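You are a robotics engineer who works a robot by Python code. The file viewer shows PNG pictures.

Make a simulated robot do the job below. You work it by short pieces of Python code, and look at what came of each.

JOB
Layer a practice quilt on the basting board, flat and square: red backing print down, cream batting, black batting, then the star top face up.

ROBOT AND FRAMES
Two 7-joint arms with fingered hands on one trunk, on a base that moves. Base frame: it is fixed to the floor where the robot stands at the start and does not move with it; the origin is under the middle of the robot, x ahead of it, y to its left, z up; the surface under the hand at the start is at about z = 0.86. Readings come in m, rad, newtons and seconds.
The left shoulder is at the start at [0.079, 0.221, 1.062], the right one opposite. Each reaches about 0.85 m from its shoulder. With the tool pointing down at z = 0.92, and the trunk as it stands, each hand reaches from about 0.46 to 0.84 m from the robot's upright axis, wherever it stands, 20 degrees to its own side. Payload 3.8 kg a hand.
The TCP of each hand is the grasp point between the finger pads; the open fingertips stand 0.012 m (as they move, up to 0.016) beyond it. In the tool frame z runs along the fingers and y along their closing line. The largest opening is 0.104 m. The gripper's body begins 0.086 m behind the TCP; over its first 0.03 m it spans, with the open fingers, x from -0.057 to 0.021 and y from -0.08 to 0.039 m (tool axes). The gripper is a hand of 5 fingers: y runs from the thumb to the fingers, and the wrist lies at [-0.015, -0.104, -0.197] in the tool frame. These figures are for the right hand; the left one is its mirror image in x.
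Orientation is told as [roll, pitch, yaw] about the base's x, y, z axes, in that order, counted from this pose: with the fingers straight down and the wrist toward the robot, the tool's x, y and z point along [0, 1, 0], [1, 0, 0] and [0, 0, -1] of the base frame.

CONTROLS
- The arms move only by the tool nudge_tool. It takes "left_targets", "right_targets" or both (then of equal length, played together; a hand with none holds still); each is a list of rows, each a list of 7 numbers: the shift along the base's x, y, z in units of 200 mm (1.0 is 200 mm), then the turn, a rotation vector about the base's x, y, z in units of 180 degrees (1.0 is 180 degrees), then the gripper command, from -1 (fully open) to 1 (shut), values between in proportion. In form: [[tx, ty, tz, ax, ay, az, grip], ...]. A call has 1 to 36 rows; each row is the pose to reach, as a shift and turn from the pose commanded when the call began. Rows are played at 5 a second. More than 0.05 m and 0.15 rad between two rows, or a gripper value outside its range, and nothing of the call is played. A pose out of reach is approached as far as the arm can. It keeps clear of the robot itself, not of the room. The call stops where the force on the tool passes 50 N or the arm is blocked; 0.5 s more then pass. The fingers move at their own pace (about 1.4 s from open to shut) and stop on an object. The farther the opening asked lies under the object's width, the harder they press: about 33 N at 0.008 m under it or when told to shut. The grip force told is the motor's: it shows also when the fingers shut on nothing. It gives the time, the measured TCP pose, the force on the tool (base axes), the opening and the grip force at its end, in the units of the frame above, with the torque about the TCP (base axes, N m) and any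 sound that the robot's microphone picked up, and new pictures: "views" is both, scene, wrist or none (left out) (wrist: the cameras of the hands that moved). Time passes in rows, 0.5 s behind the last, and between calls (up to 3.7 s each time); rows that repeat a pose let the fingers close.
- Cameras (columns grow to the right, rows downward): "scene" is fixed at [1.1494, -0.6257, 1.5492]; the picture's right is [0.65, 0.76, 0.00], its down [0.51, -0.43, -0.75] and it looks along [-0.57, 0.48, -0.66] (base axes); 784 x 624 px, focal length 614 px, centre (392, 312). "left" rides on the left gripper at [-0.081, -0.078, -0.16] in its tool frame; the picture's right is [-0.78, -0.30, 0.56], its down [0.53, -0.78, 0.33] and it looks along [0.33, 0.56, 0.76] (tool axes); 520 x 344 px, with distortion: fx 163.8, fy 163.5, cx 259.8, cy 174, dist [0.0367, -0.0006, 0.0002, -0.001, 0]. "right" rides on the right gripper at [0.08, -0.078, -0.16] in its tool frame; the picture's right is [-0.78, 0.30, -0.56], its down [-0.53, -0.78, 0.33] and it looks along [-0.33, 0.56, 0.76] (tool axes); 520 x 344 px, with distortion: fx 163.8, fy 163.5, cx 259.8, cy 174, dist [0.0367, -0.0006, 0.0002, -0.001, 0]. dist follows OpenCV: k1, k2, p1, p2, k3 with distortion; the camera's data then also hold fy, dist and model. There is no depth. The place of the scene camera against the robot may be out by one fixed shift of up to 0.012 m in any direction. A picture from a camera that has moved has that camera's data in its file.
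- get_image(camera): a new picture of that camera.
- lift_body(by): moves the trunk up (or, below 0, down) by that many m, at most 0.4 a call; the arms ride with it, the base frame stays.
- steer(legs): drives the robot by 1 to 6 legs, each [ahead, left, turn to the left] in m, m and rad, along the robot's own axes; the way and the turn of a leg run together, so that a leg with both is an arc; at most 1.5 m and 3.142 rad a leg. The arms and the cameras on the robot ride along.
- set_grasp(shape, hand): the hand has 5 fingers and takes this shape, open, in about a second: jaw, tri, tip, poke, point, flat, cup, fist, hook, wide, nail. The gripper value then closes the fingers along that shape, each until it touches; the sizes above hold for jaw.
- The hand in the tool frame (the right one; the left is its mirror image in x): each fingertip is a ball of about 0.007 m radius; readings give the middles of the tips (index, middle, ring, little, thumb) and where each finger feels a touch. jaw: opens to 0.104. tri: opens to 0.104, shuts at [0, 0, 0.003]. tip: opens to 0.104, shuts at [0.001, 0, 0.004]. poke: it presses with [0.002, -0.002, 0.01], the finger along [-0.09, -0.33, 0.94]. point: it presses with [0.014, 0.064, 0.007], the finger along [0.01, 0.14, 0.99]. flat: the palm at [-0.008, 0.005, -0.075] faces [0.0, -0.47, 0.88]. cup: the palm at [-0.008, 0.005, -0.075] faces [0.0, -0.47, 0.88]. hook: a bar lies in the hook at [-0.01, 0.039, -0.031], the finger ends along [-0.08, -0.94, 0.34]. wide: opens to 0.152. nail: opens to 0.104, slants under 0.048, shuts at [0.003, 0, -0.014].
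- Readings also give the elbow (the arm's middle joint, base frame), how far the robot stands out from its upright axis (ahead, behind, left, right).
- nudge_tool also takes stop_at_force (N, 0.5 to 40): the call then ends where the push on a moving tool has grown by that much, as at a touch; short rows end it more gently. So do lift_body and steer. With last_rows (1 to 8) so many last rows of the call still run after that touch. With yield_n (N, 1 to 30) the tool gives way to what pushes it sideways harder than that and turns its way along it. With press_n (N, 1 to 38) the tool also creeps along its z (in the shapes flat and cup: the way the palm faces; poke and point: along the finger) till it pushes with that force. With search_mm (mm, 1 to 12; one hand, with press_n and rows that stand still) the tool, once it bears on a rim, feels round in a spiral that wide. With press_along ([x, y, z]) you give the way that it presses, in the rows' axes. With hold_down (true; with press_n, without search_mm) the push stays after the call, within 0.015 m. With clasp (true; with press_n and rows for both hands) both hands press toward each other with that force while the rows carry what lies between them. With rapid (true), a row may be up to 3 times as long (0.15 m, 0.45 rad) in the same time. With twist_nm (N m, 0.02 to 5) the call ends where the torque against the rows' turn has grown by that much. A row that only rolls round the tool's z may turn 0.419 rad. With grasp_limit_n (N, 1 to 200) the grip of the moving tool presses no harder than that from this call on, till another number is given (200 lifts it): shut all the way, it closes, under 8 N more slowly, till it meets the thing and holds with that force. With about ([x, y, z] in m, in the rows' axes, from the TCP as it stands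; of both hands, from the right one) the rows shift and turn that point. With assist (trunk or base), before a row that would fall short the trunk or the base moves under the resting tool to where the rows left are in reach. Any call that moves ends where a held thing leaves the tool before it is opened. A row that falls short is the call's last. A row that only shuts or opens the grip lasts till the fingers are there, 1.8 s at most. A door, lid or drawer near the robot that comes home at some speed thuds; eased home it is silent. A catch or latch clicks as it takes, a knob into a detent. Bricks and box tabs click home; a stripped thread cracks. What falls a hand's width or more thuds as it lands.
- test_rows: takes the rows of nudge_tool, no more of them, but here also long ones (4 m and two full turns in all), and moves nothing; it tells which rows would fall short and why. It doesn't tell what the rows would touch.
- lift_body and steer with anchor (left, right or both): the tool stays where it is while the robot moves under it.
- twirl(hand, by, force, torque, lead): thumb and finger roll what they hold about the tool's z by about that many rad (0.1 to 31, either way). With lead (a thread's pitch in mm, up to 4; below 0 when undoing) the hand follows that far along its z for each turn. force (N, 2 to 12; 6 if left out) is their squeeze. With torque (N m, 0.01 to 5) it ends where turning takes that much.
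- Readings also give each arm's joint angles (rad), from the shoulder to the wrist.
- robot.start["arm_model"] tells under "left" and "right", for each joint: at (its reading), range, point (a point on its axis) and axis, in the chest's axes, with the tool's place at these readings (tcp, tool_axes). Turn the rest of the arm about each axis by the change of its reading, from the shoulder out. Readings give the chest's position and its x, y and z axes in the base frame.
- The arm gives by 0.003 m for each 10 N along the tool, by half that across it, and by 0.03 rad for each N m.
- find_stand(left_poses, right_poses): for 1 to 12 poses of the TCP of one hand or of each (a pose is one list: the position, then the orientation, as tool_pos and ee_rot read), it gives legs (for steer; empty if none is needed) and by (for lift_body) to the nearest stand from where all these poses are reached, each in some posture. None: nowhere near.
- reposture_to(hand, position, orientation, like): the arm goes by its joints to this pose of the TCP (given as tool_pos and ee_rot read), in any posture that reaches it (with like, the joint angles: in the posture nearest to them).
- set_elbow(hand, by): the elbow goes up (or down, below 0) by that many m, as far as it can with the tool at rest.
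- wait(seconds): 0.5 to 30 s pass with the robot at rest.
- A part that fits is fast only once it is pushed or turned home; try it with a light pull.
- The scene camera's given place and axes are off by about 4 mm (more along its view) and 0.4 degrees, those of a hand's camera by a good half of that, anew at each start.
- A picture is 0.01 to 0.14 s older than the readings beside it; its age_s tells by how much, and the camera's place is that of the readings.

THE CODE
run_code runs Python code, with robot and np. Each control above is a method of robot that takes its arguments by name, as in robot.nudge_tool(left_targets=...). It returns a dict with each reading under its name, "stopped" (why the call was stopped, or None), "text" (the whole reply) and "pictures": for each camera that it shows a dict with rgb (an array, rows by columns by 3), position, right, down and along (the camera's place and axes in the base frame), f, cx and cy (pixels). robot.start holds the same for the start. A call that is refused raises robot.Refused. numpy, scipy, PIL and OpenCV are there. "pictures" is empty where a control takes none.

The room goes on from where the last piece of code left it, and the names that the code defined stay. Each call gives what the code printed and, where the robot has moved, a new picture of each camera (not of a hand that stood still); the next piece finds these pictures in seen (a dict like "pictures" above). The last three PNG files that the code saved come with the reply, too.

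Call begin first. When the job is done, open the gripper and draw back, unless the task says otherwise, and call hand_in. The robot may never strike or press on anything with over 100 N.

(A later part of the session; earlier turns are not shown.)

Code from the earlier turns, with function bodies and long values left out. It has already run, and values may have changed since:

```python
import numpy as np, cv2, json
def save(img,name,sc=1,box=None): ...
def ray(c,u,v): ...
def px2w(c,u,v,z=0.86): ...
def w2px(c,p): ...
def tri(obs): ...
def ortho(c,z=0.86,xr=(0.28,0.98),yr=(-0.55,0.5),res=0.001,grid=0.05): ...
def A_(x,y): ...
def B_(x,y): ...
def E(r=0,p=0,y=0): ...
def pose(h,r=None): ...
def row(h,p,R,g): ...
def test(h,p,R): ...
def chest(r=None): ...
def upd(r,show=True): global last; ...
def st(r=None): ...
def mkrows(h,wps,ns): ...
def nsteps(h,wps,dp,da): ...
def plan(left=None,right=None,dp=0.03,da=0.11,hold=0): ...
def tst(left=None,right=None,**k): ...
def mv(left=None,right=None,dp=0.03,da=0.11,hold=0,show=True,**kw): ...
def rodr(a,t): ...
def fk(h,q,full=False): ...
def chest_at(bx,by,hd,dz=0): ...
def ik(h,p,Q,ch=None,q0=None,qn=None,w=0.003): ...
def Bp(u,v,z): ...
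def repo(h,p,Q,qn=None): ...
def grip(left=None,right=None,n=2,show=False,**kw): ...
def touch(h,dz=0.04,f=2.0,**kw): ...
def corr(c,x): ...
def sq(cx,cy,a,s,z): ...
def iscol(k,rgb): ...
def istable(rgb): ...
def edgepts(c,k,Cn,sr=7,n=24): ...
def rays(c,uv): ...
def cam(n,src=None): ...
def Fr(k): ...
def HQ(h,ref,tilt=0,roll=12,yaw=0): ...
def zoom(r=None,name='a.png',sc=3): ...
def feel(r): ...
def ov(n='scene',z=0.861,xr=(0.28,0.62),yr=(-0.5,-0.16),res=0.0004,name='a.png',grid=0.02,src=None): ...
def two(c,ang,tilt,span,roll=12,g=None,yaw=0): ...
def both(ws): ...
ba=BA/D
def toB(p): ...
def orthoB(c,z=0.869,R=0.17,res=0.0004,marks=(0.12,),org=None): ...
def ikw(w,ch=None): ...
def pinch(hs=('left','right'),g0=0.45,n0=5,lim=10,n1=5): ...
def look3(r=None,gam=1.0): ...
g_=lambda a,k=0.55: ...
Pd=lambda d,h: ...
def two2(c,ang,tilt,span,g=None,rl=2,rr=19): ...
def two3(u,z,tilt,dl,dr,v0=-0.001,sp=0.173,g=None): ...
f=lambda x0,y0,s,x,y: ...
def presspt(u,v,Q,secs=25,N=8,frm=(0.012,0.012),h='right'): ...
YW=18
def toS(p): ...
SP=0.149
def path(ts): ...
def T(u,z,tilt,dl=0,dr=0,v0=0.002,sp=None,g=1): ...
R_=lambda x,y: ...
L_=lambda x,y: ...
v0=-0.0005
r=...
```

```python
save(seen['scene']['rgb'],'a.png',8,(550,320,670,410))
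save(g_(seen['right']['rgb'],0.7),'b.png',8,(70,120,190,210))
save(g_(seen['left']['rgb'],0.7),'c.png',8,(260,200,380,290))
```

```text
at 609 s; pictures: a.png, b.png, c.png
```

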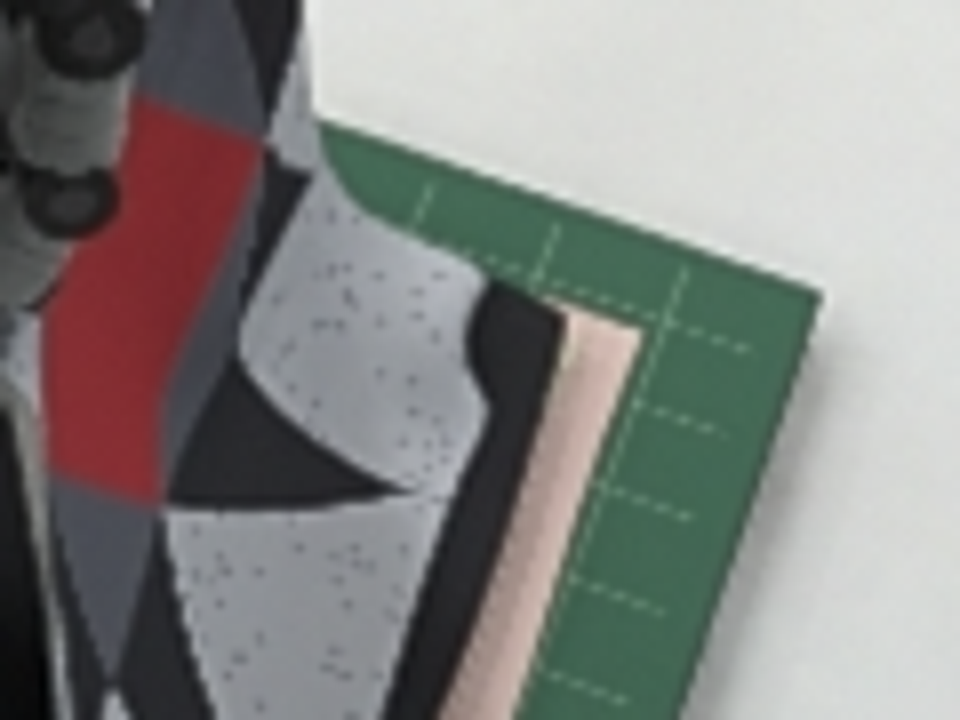

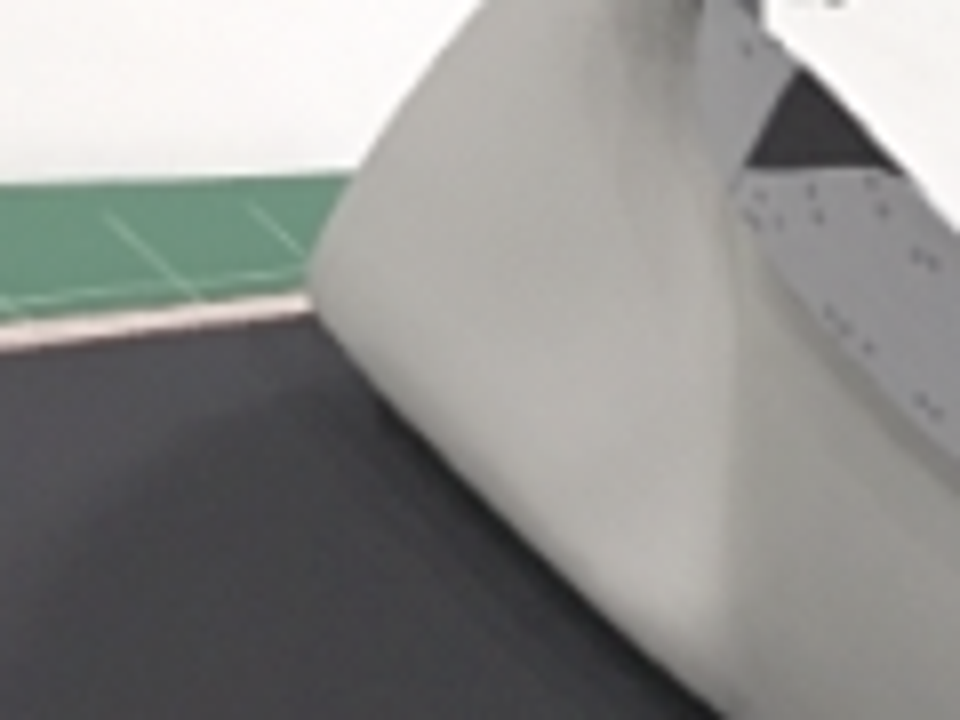

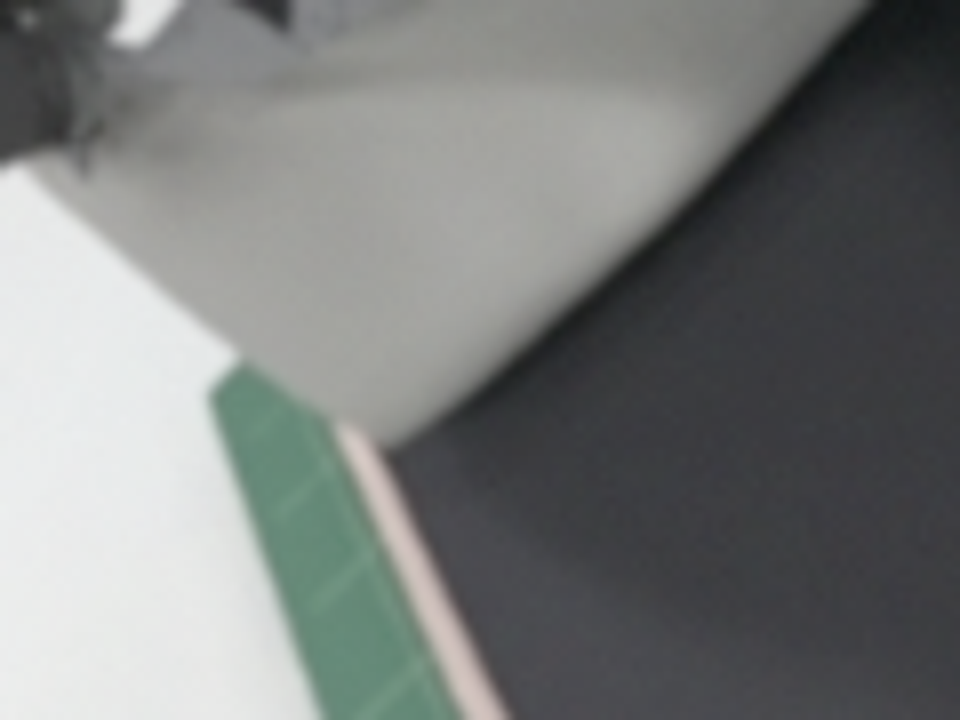

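```python
r=robot.get_image(camera='scene')
c=r['pictures']['scene']
im=(c['rgb'].astype(float)+seen['scene']['rgb'])/2
save(g_(im,0.5),'a.png',14,(585,330,640,385))
```

```text
at 609 s; pictures: a.png
```

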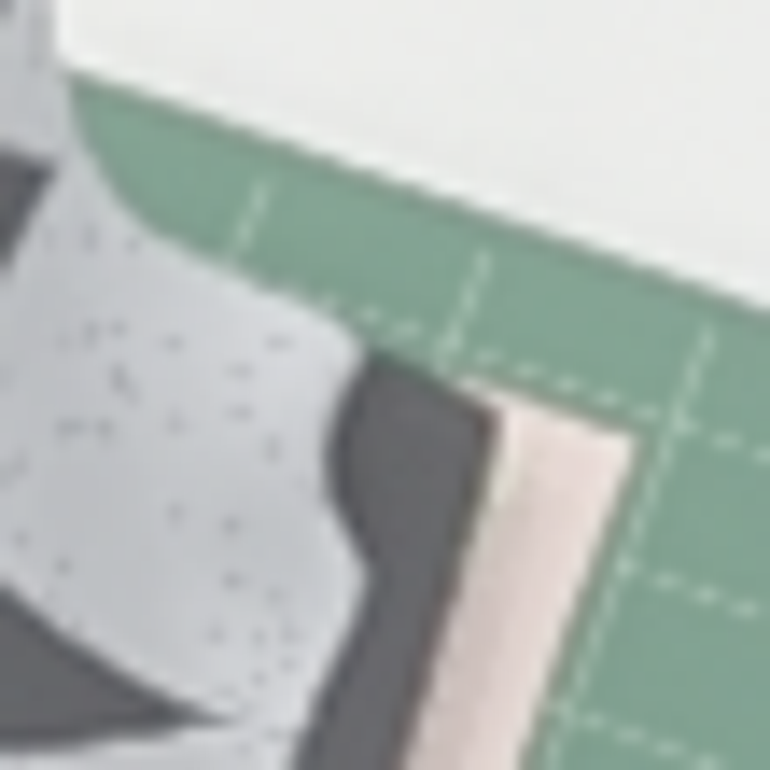

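```python
r=mv(**both([T(0.045,1.04,42,v0=v0),T(0.065,1.06,45,v0=v0),T(0.08,1.078,45,v0=v0)]),dp=0.004,hold=8,views='both');feel(r)
look3(r)
save(r['pictures']['scene']['rgb'],'a.png',4,(500,260,700,510))
```

```text
t 614.8 stopped: None
   left [0.8727 0.0272 1.0782] [ 15.1 -42.2  -4.4] F [0.3, -0.2, 0.6] w 0.0001 gf 8.8 q [ 1.96  0.02 -1.59  0.85  0.46 -0.8   1.08]
   right [ 0.9268 -0.1101  1.0781] [-15.  -42.2  44.5] F [-0.1, 0.5, -0.5] w 0.0 gf 9.4 q [ 1.69  0.56 -1.04  0.98  1.25 -0.5  -0.23]
   left idx [-0.0093, 0.0015, 0.0036] th [0.0004, -0.009, 0.0039] touch None mean [0.12, -0.21, -0.08]
   right idx [0.0089, 0.0021, 0.004] th [-0.0001, -0.0089, 0.0037] touch None mean [-0.16, 0.33, -0.35]
at 615 s; pictures: scene, right, left, b.png, c.png, a.png
```

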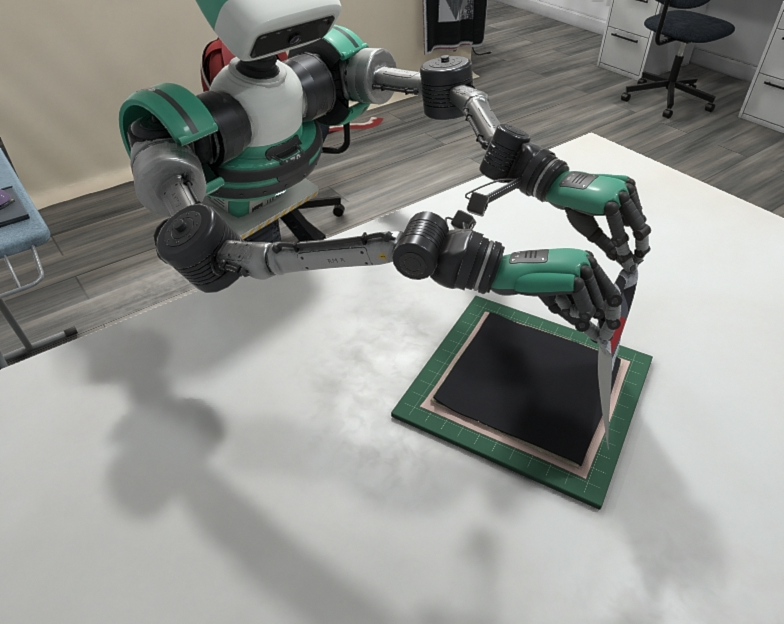

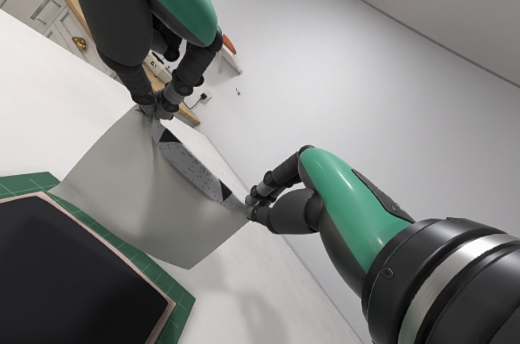

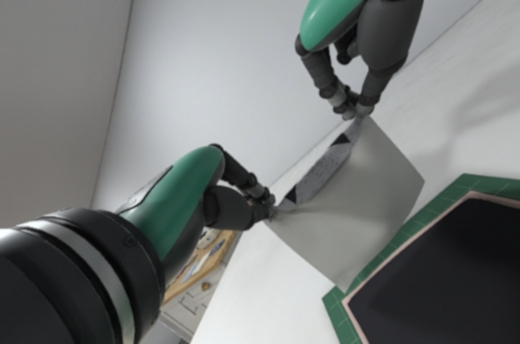

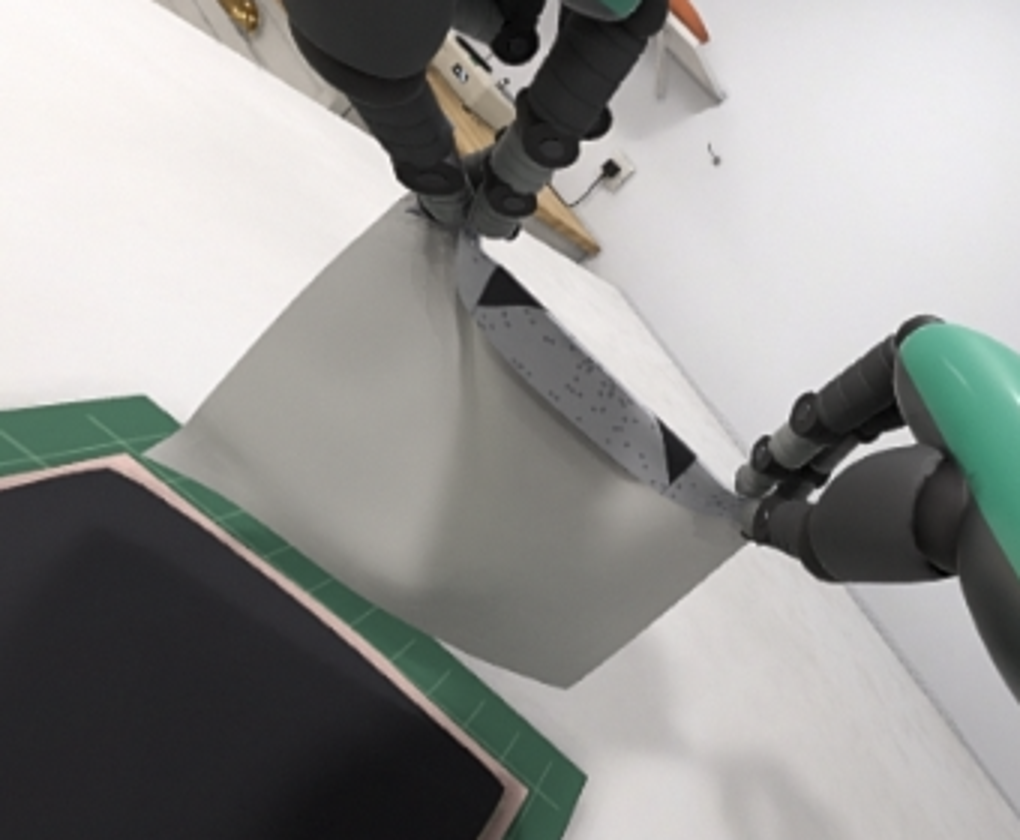

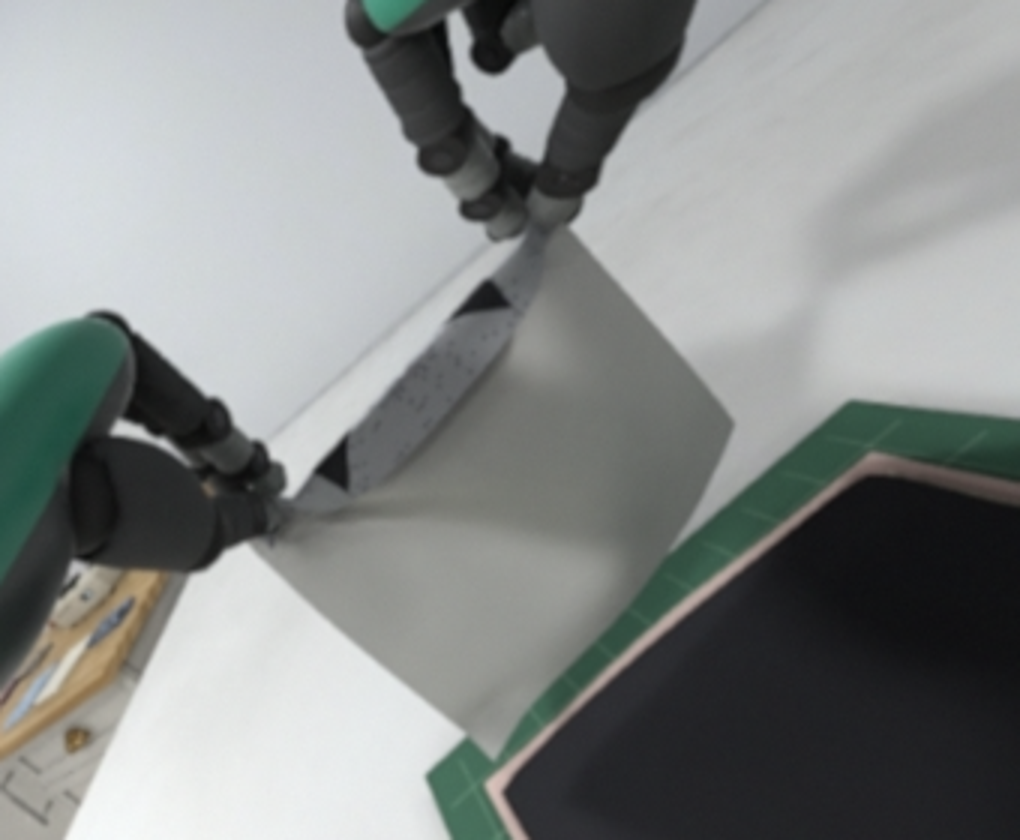

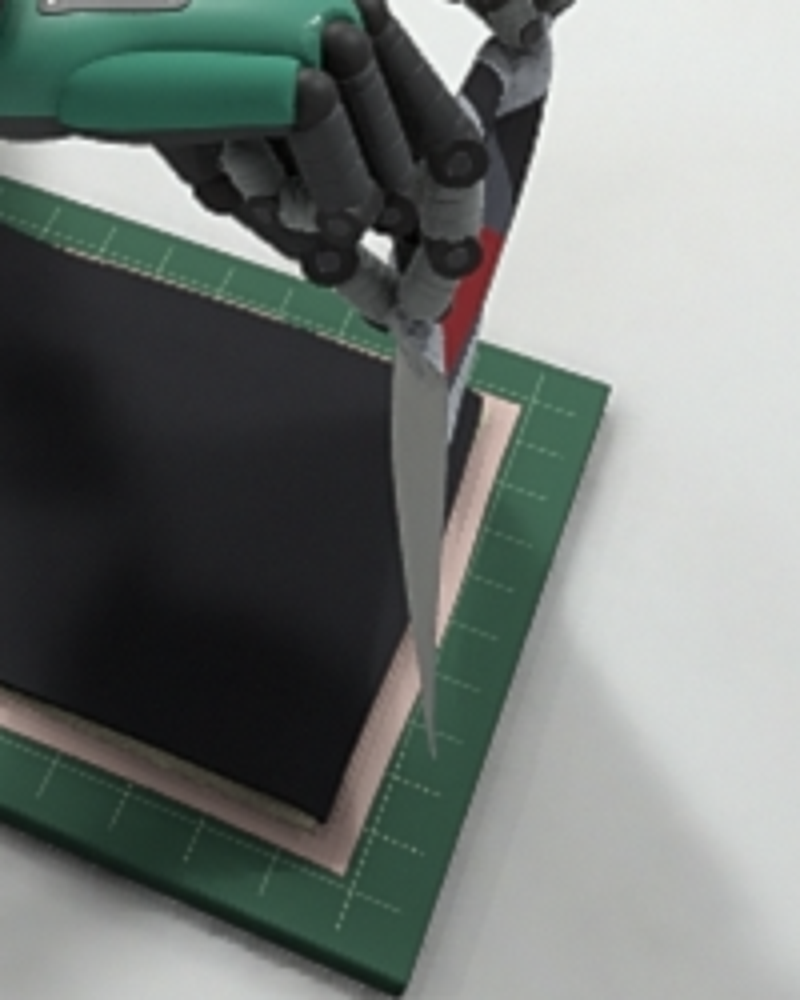

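```python
cr,cl,cs=cam('right'),cam('left'),cam('scene')
R_=lambda x,y:(cr,x/3,y/3+40);L_=lambda x,y:(cl,x/3+180,y/3+40)
p,e=tri([R_(143,456),L_(497,761)]);print('BL',toB(p),e)
p,e=tri([R_(566,689),L_(736,424)]);print('BR',toB(p),e)
p,e=tri([R_(566,689),L_(736,424),(cs,500+435/4,260+760/4)]);print('BR',toB(p),e)
p,e=tri([R_(108,467),L_(503,792),(cs,500+482/4,260+398/4)]);print('blackFL',toB(p),e)
p,e=tri([R_(503,788),L_(866,475),(cs,500+325/4,260+821/4)]);print('blackFR',toB(p),e)
p,e=tri([R_(130,455),L_(486,783),(cs,500+520/4,260+404/4)]);print('redFL',toB(p),e)
print(toB(pose('left')[0]),toB(pose('right')[0]))
save(g_(seen['right']['rgb'],0.7),'b.png',10,(20,150,110,230))
save(g_(seen['left']['rgb'],0.7),'c.png',10,(305,250,395,330))
print(tst(**both([T(0.112,1.062,45,v0=v0),T(0.112,1.05,45,v0=v0)])))
```

```text
BL [0.0915 0.0949 0.9071] [np.float64(0.0005811329621225438), np.float64(0.0005811329621226287)]
BR [ 0.1348 -0.0985  0.9112] [np.float64(0.0005953126141797661), np.float64(0.0005953126141798261)]
BR [ 0.1351 -0.0982  0.9115] [np.float64(0.0003147735103945406), np.float64(0.0010028195106824933), np.float64(0.0008891852662918397)]
blackFL [0.1085 0.1111 0.8742] [np.float64(0.0007279590766901179), np.float64(0.0006500373215204433), np.float64(0.00011413522122543937)]
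blackFR [ 0.1111 -0.1078  0.874 ] [np.float64(0.0005637376999809973), np.float64(0.00034663179437927283), np.float64(0.00045224085970841787)]
redFL [0.1216 0.1182 0.87  ] [np.float64(0.0005794374838858597), np.float64(0.0010912031552687278), np.float64(0.0010730244116415534)]
[0.0785 0.0733 1.0782] [ 0.0813 -0.0743  1.0781]
every row is in reach
at 615 s; pictures: scene, b.png, c.png
```

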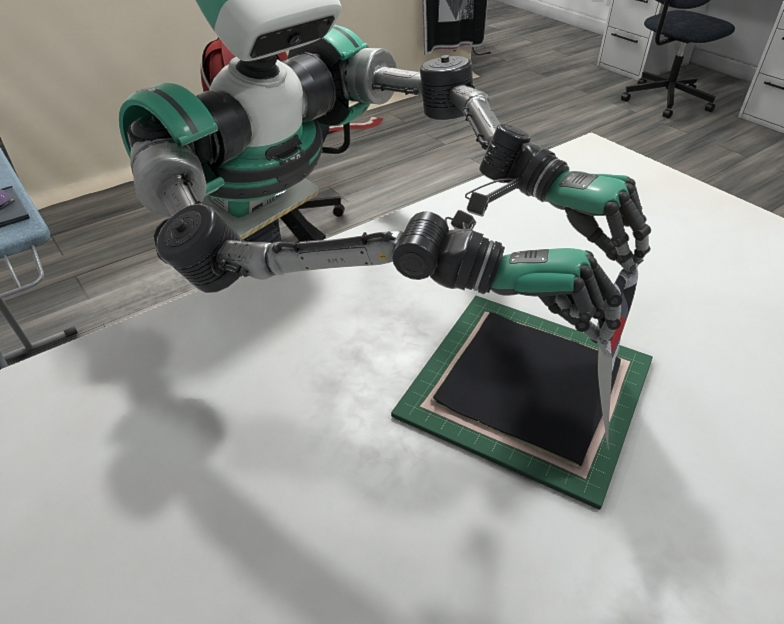

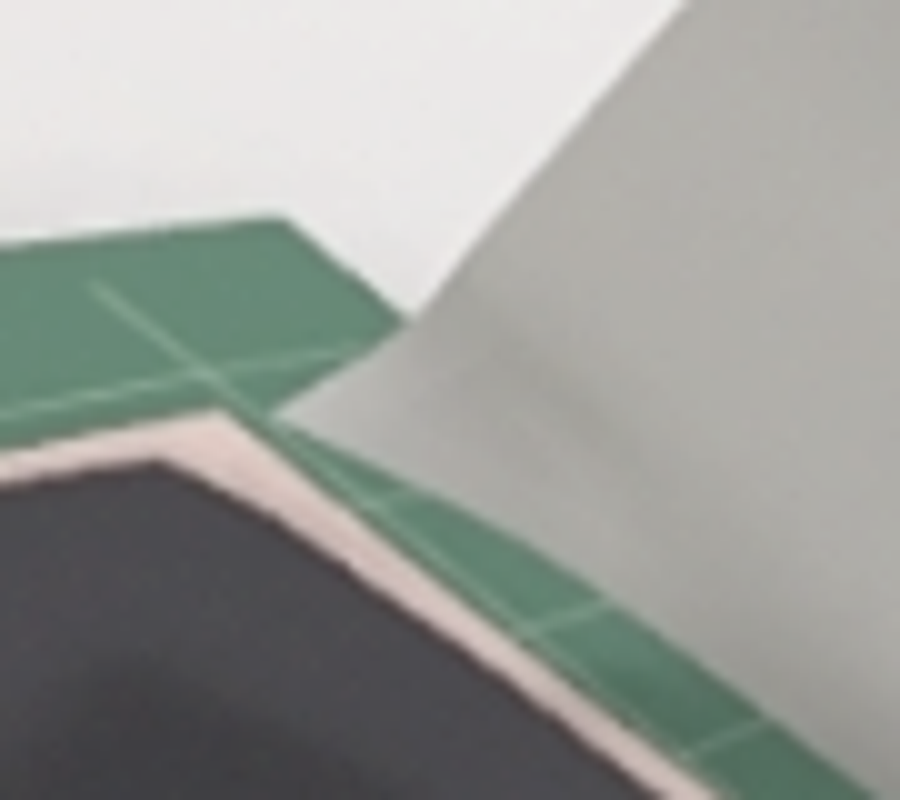

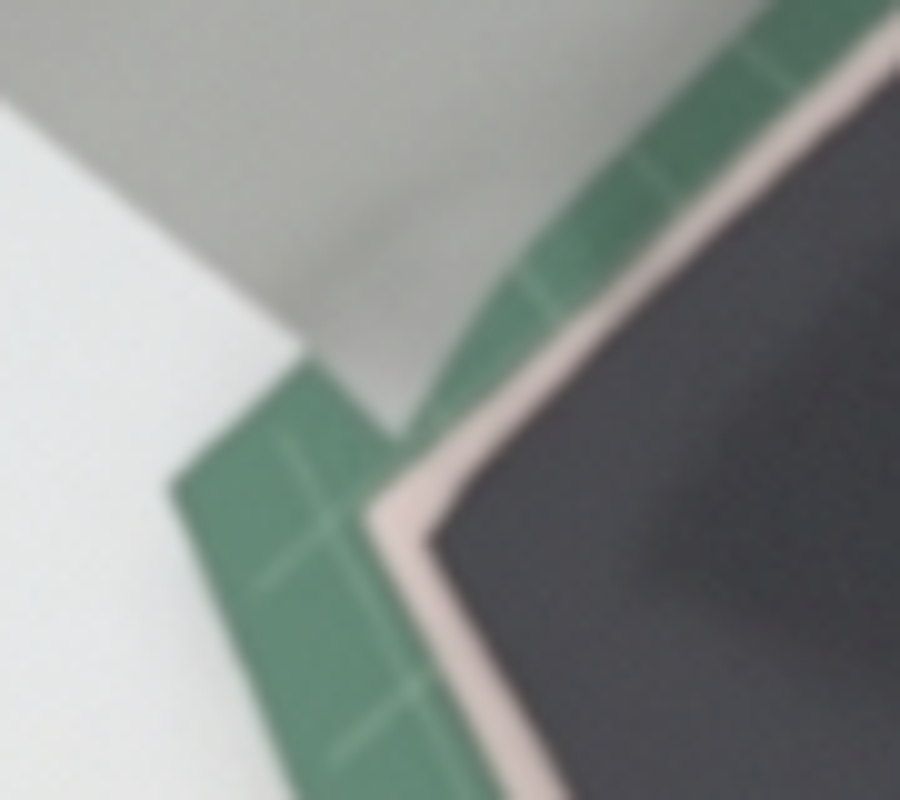

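```python
def T2(ul,ur,z,tilt,v0=0.0,g=1):
    sp=np.sqrt(SP**2-(ul-ur)**2);a=ba-np.degrees(np.arctan2(ul-ur,sp))
    return (Bp(ul,v0+sp/2,z),HQ('left',a,tilt,2,YW),g),(Bp(ur,v0-sp/2,z),HQ('right',a,tilt,2,YW),g)
for ul in (0.125,0.12,0.115):
    t=tst(**both([T2(ul,ul-0.025,1.07,48),T2(ul,ul-0.025,1.045,48)]),dp=0.01);print(ul,t)
    if t.startswith('every'): break
r=mv(**both([T2(ul,ul-0.025,1.07,48)]),dp=0.004,hold=5,show=False)
r=mv(**both([T2(ul,ul-0.025,1.047,48)]),dp=0.003,hold=3,views='both');feel(r)
print(toB(pose('left')[0]),toB(pose('right')[0]))
look3(r)
```

```text
0.125 every row is in reach
t 620.6 stopped: None
   left [0.9174 0.0445 1.0469] [ 16.8 -44.6 -14.9] F [0.5, 0.5, -0.7] w 0.0001 gf 9.7 q [ 1.88 -0.07 -1.57  0.52  0.53 -0.39  0.88]
   right [ 0.9444 -0.1028  1.046 ] [-17.1 -45.1  36.8] F [-0.3, 1.6, 0.3] w 0.0 gf 9.1 q [ 1.62  0.51 -1.06  1.01  0.66 -0.43  0.31]
   left idx [-0.0093, 0.0015, 0.0036] th [0.0004, -0.009, 0.0039] touch None mean [-0.09, -0.49, 0.05]
   right idx [0.0087, 0.0024, 0.004] th [-0.0001, -0.0089, 0.0037] touch None mean [-0.22, 0.06, -0.01]
[0.1264 0.0739 1.0469] [ 0.1004 -0.0736  1.046 ]
at 621 s; pictures: scene, right, left, b.png, c.png
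```

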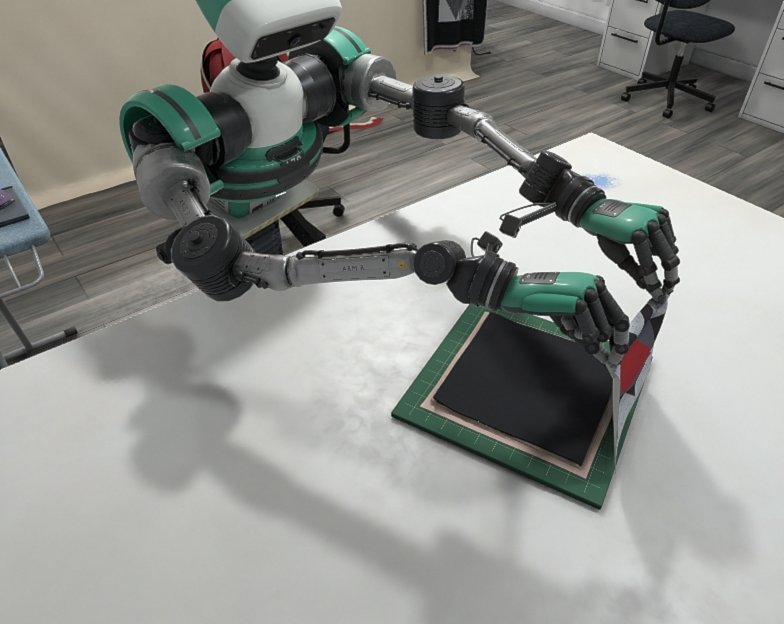

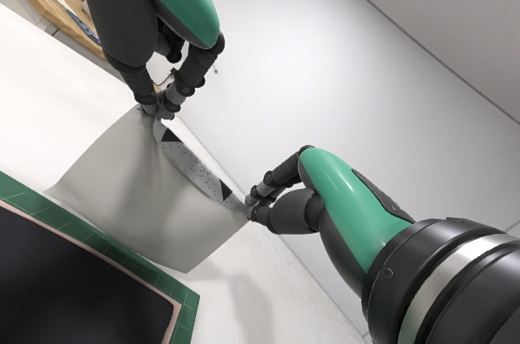

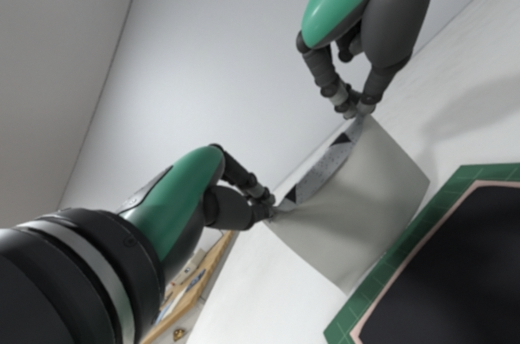

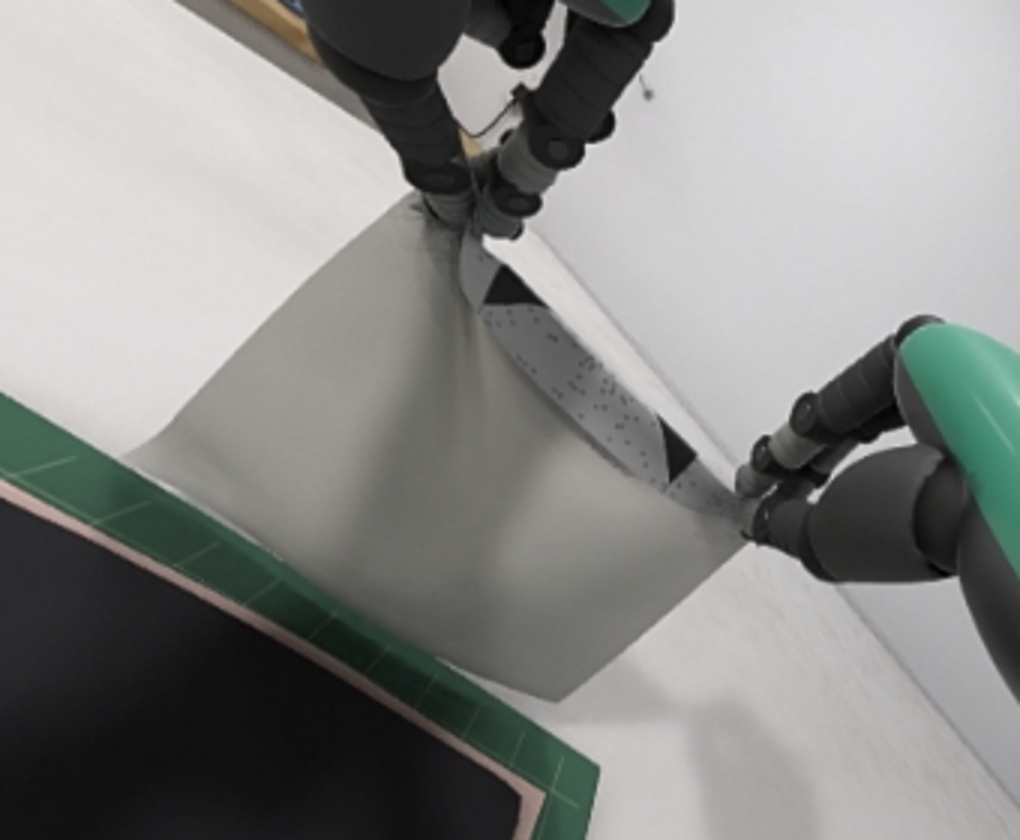

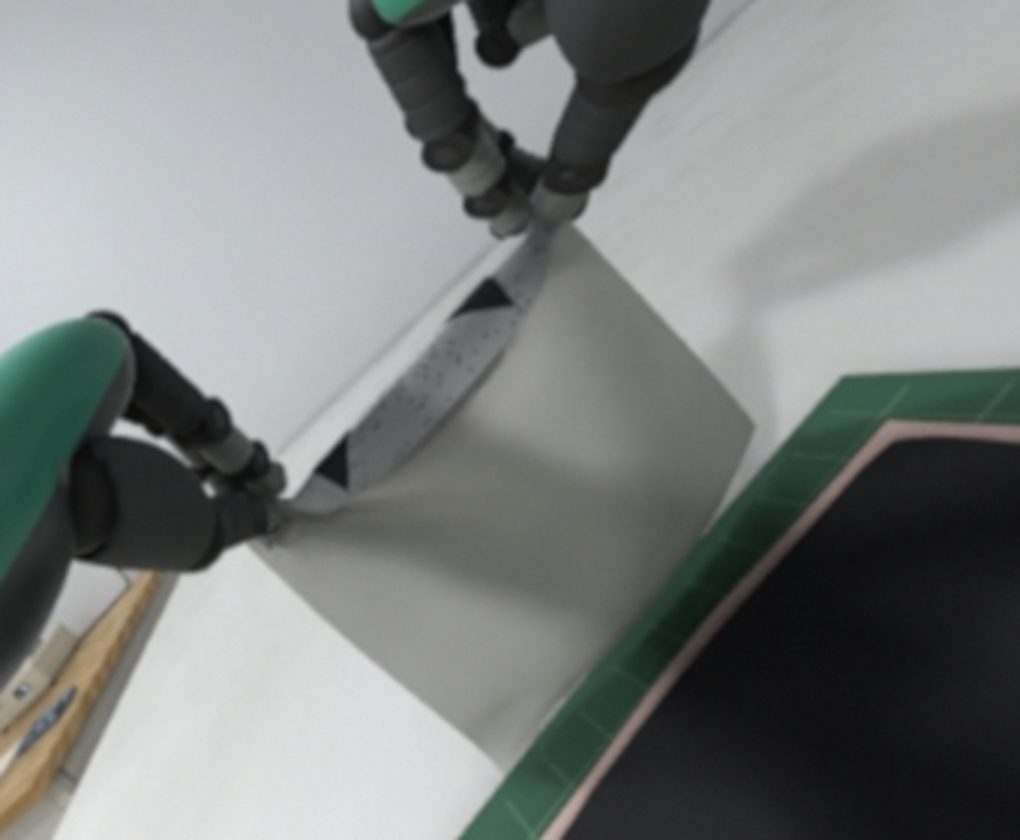

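```python
r=mv(**both([T2(0.112,0.095,1.044,47),T2(0.09,0.08,1.042,45),T2(0.068,0.062,1.04,43)]),dp=0.003,hold=3,views='both');feel(r)
print(toB(pose('left')[0]),toB(pose('right')[0]))
look3(r)
save(r['pictures']['scene']['rgb'],'a.png',4,(500,260,700,510))
```

```text
t 625.8 stopped: None
   left [0.8601 0.0253 1.0409] [ 14.2 -40.5  -6.5] F [0.0, -0.3, -0.3] w 0.0001 gf 8.9 q [ 1.91  0.1  -1.59  0.99  0.43 -0.8   1.1 ]
   right [ 0.9084 -0.1174  1.0416] [-14.1 -40.5  41.6] F [0.2, 1.1, -0.4] w 0.0 gf 9.2 q [ 1.64  0.66 -1.11  1.17  1.03 -0.48  0.08]
   left idx [-0.0093, 0.0015, 0.0036] th [0.0004, -0.009, 0.0039] touch None mean [0.15, -0.46, 0.22]
   right idx [0.0087, 0.0024, 0.004] th [-0.0001, -0.0089, 0.0037] touch None mean [-0.34, 0.01, 0.19]
[0.066  0.0759 1.0409] [ 0.0616 -0.0747  1.0416]
at 626 s; pictures: scene, right, left, b.png, c.png, a.png
```

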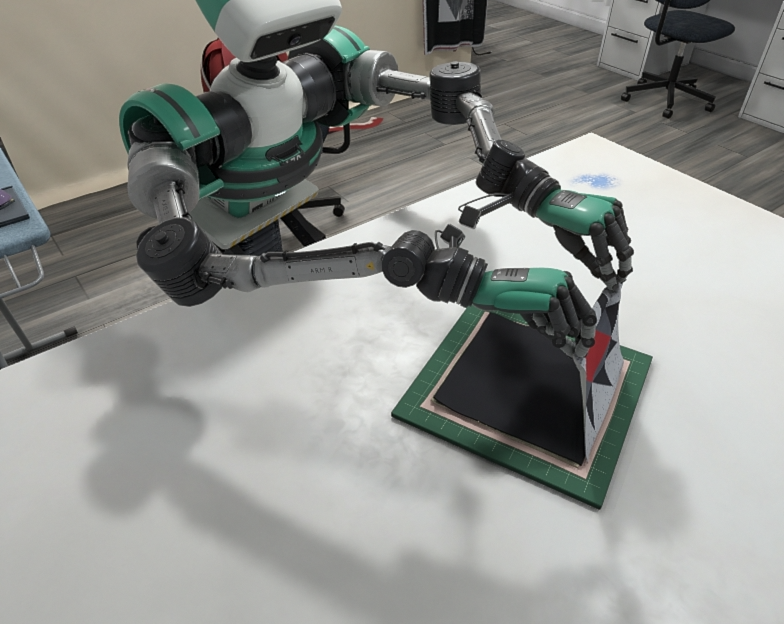

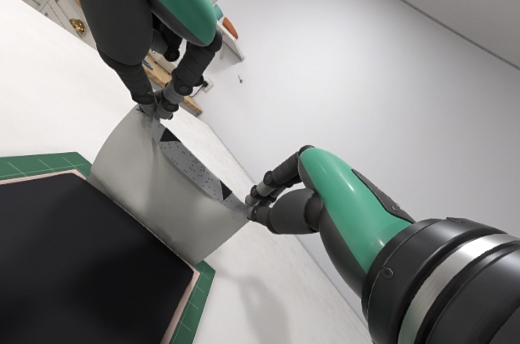

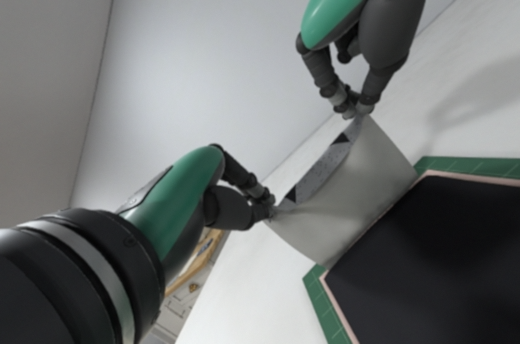

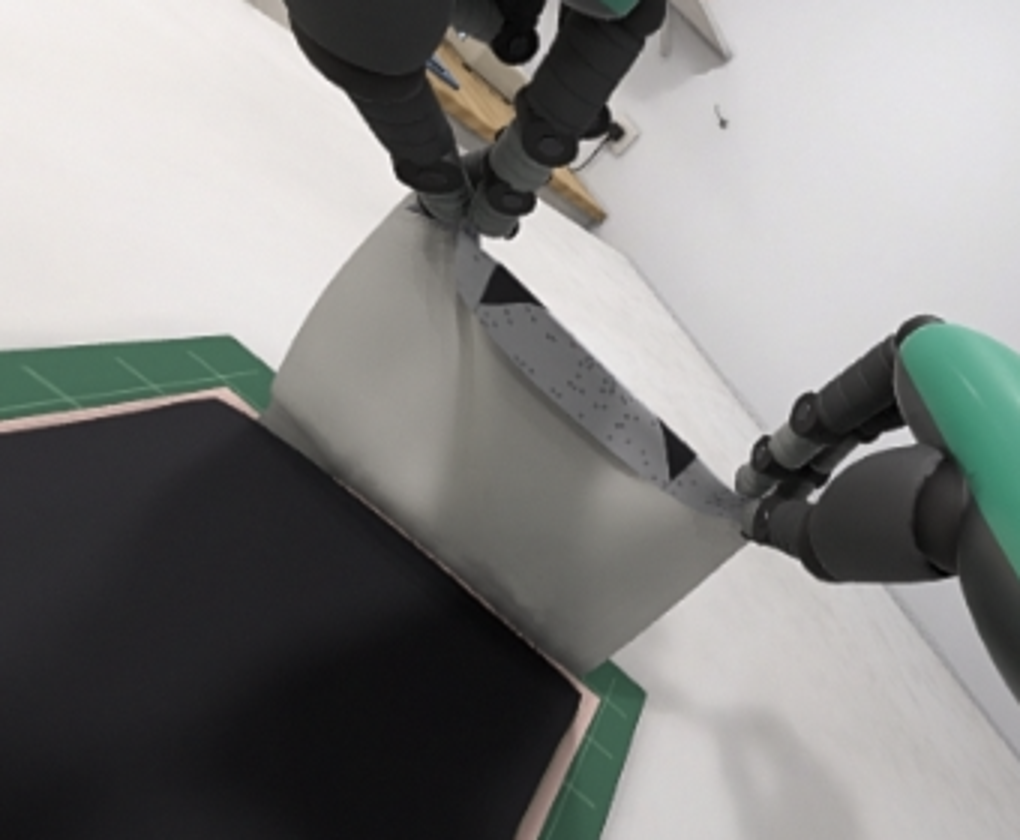

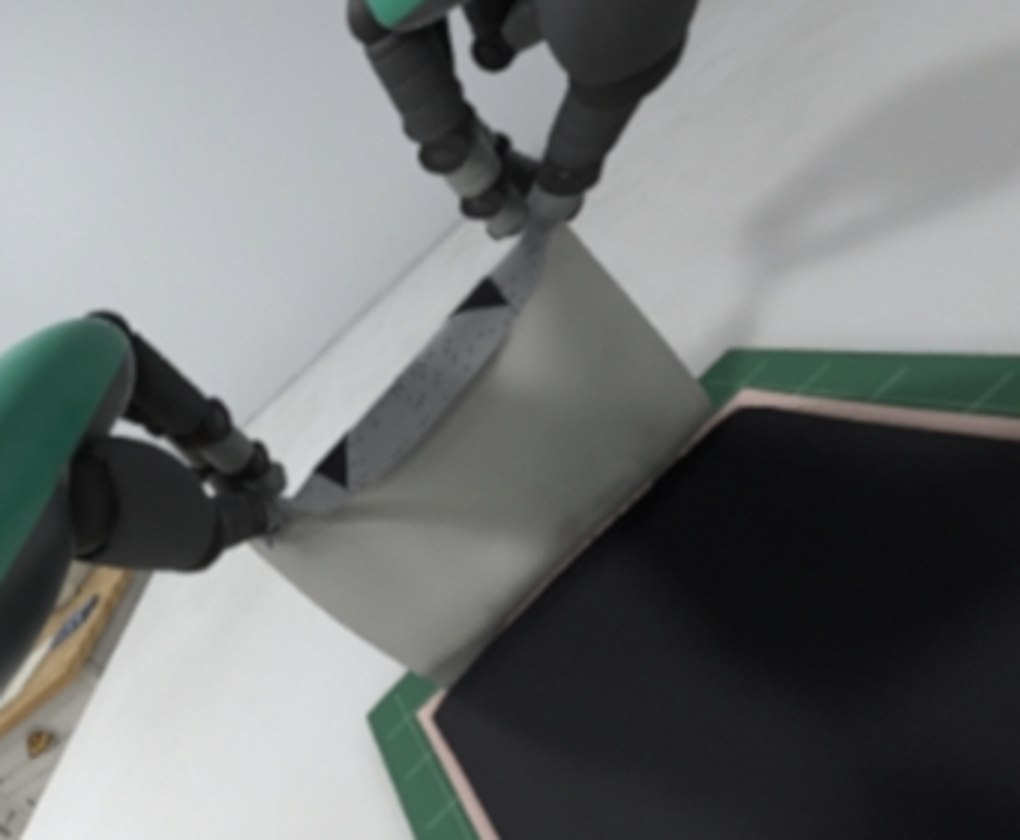

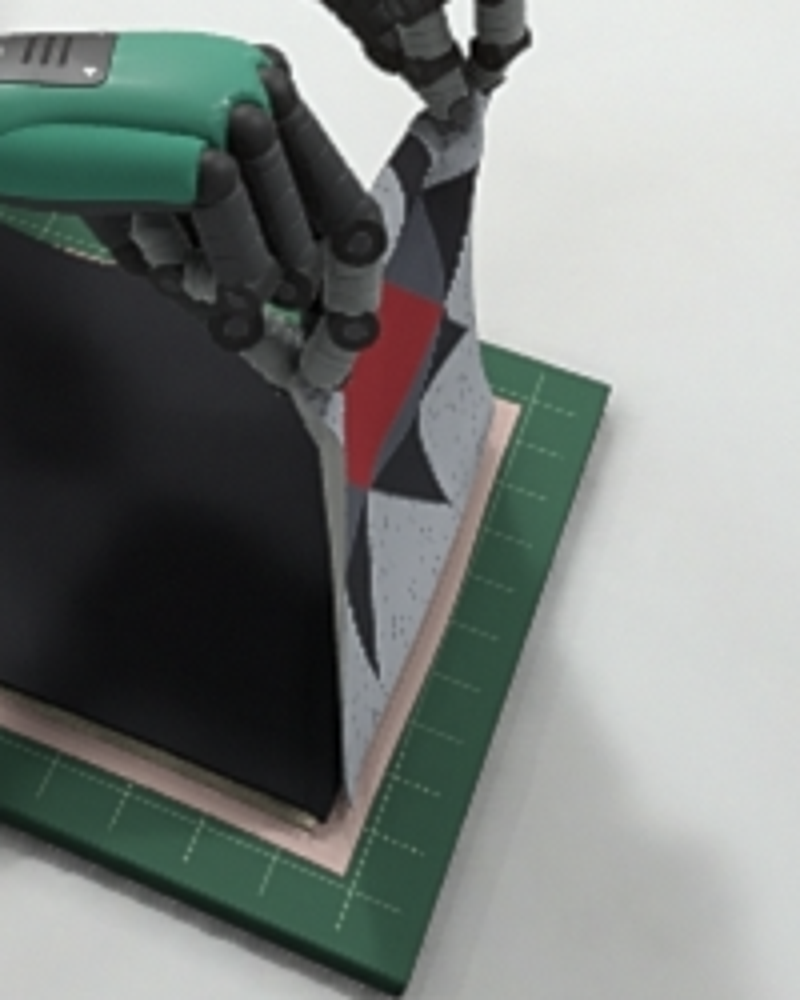

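```python
r=mv(**both([T2(0.046,0.044,1.034,41),T2(0.028,0.028,1.023,38)]),dp=0.003,hold=3,views='both');feel(r)
print(toB(pose('left')[0]),toB(pose('right')[0]))
save(r['pictures']['scene']['rgb'],'b.png',4,(500,260,700,510))
save(orthoB(cam('scene',r['pictures']),z=0.878,marks=(0.10,)),'a.png')
```

```text
t 630.0 stopped: None
   left [0.8255 0.0103 1.0231] [ 11.4 -36.   -1.8] F [-0.7, 0.4, -0.6] w 0.0001 gf 9.2 q [ 1.92  0.13 -1.59  1.15  0.48 -0.98  1.15]
   right [ 0.8773 -0.1289  1.022 ] [-11.3 -36.   42.5] F [-0.6, 0.6, -0.8] w 0.0 gf 8.9 q [ 1.61  0.76 -1.11  1.3   1.14 -0.56  0.04]
   left idx [-0.0093, 0.0015, 0.0036] th [0.0004, -0.009, 0.0039] touch None mean [-0.23, 0.05, -0.21]
   right idx [0.0087, 0.0024, 0.004] th [-0.0001, -0.0089, 0.0037] touch None mean [0.24, 0.45, -0.37]
[0.0283 0.0739 1.0231] [ 0.0284 -0.0747  1.022 ]
at 630 s; pictures: scene, right, left, b.png, a.png
```

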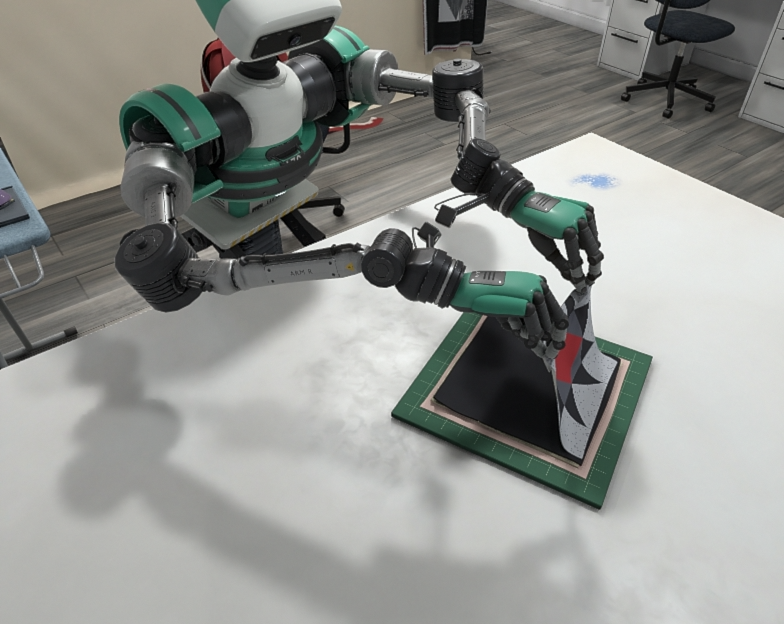

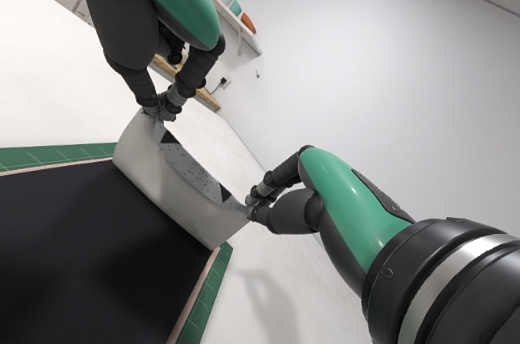

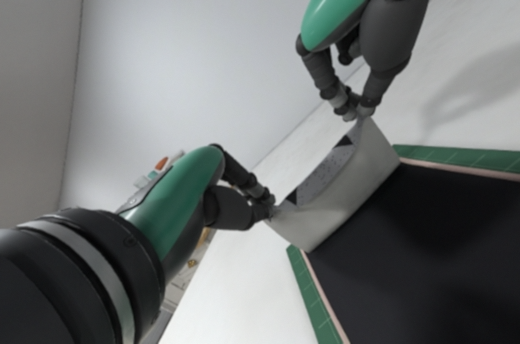

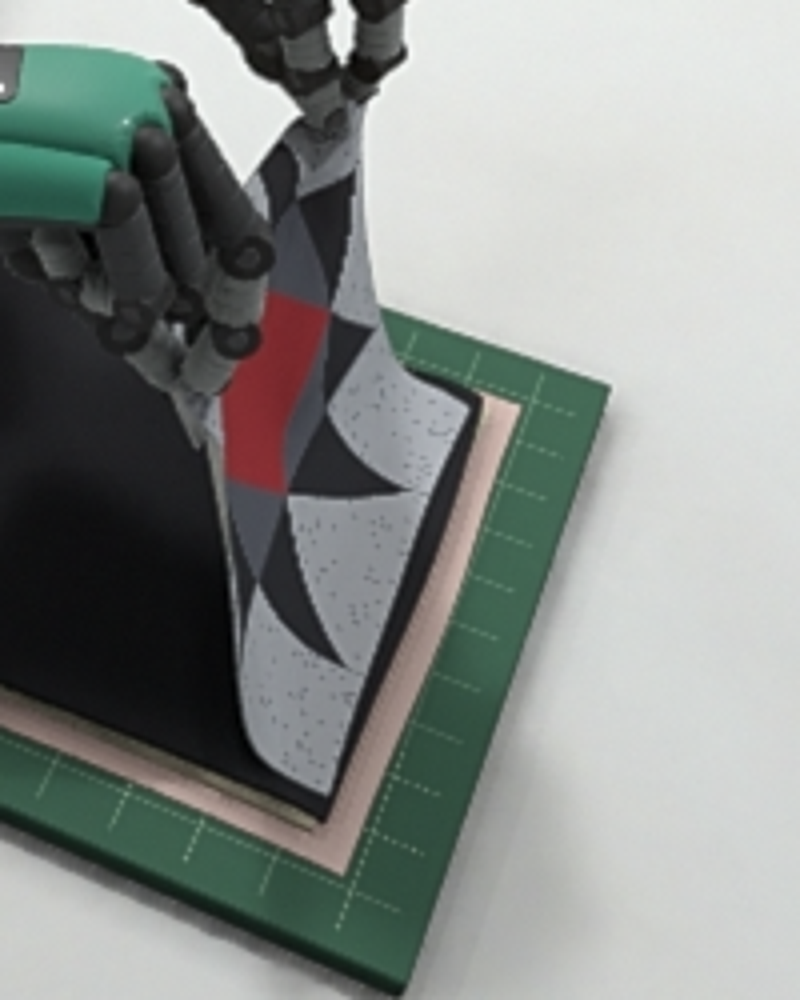

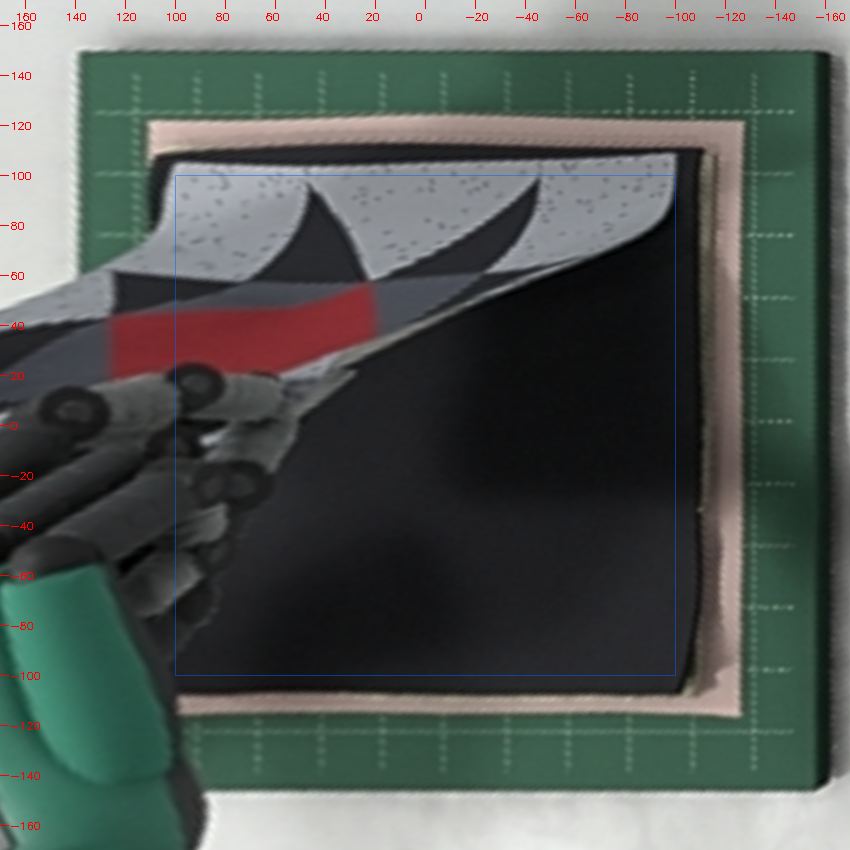

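```python
r=mv(**both([T(0.004,0.995,30,0,-0.001,0),T(-0.016,0.969,22,0,0,0),T(-0.032,0.944,14,0,0,0)]),dp=0.004,hold=1,show=False)
print(r['stopped'])
r=mv(**both([T(-0.039,0.925,7,0,-0.003,0),T(-0.044,0.909,0,0,-0.004,0)]),dp=0.003,hold=3,views='both');feel(r)
print(toB(pose('left')[0]),toB(pose('right')[0]))
look3(r)
save(orthoB(cam('scene',r['pictures']),z=0.878,marks=(0.10,)),'a.png')
```

```text
None
t 639.5 stopped: None
   left [ 0.7562 -0.0155  0.9093] [-1.9  0.2  2.5] F [0.5, 0.3, -0.1] w 0.0001 gf 8.7 q [ 1.81  0.07 -1.44  0.99  1.07 -1.19  0.81]
   right [ 0.8061 -0.1546  0.9094] [ 2.1  0.  38.2] F [0.0, 0.2, -0.1] w 0.0 gf 8.5 q [ 1.67  0.68 -1.2   1.15  1.4  -1.14 -0.02]
   left idx [-0.0093, 0.0015, 0.0036] th [0.0014, -0.008, 0.0042] touch None mean [0.17, 0.06, -0.14]
   right idx [0.0092, 0.0023, 0.0042] th [-0.0001, -0.0089, 0.0037] touch None mean [-0.02, 0.23, -0.13]
[-0.0456  0.0738  0.9093] [-0.0473 -0.074   0.9094]
at 640 s; pictures: scene, right, left, b.png, c.png, a.png
```

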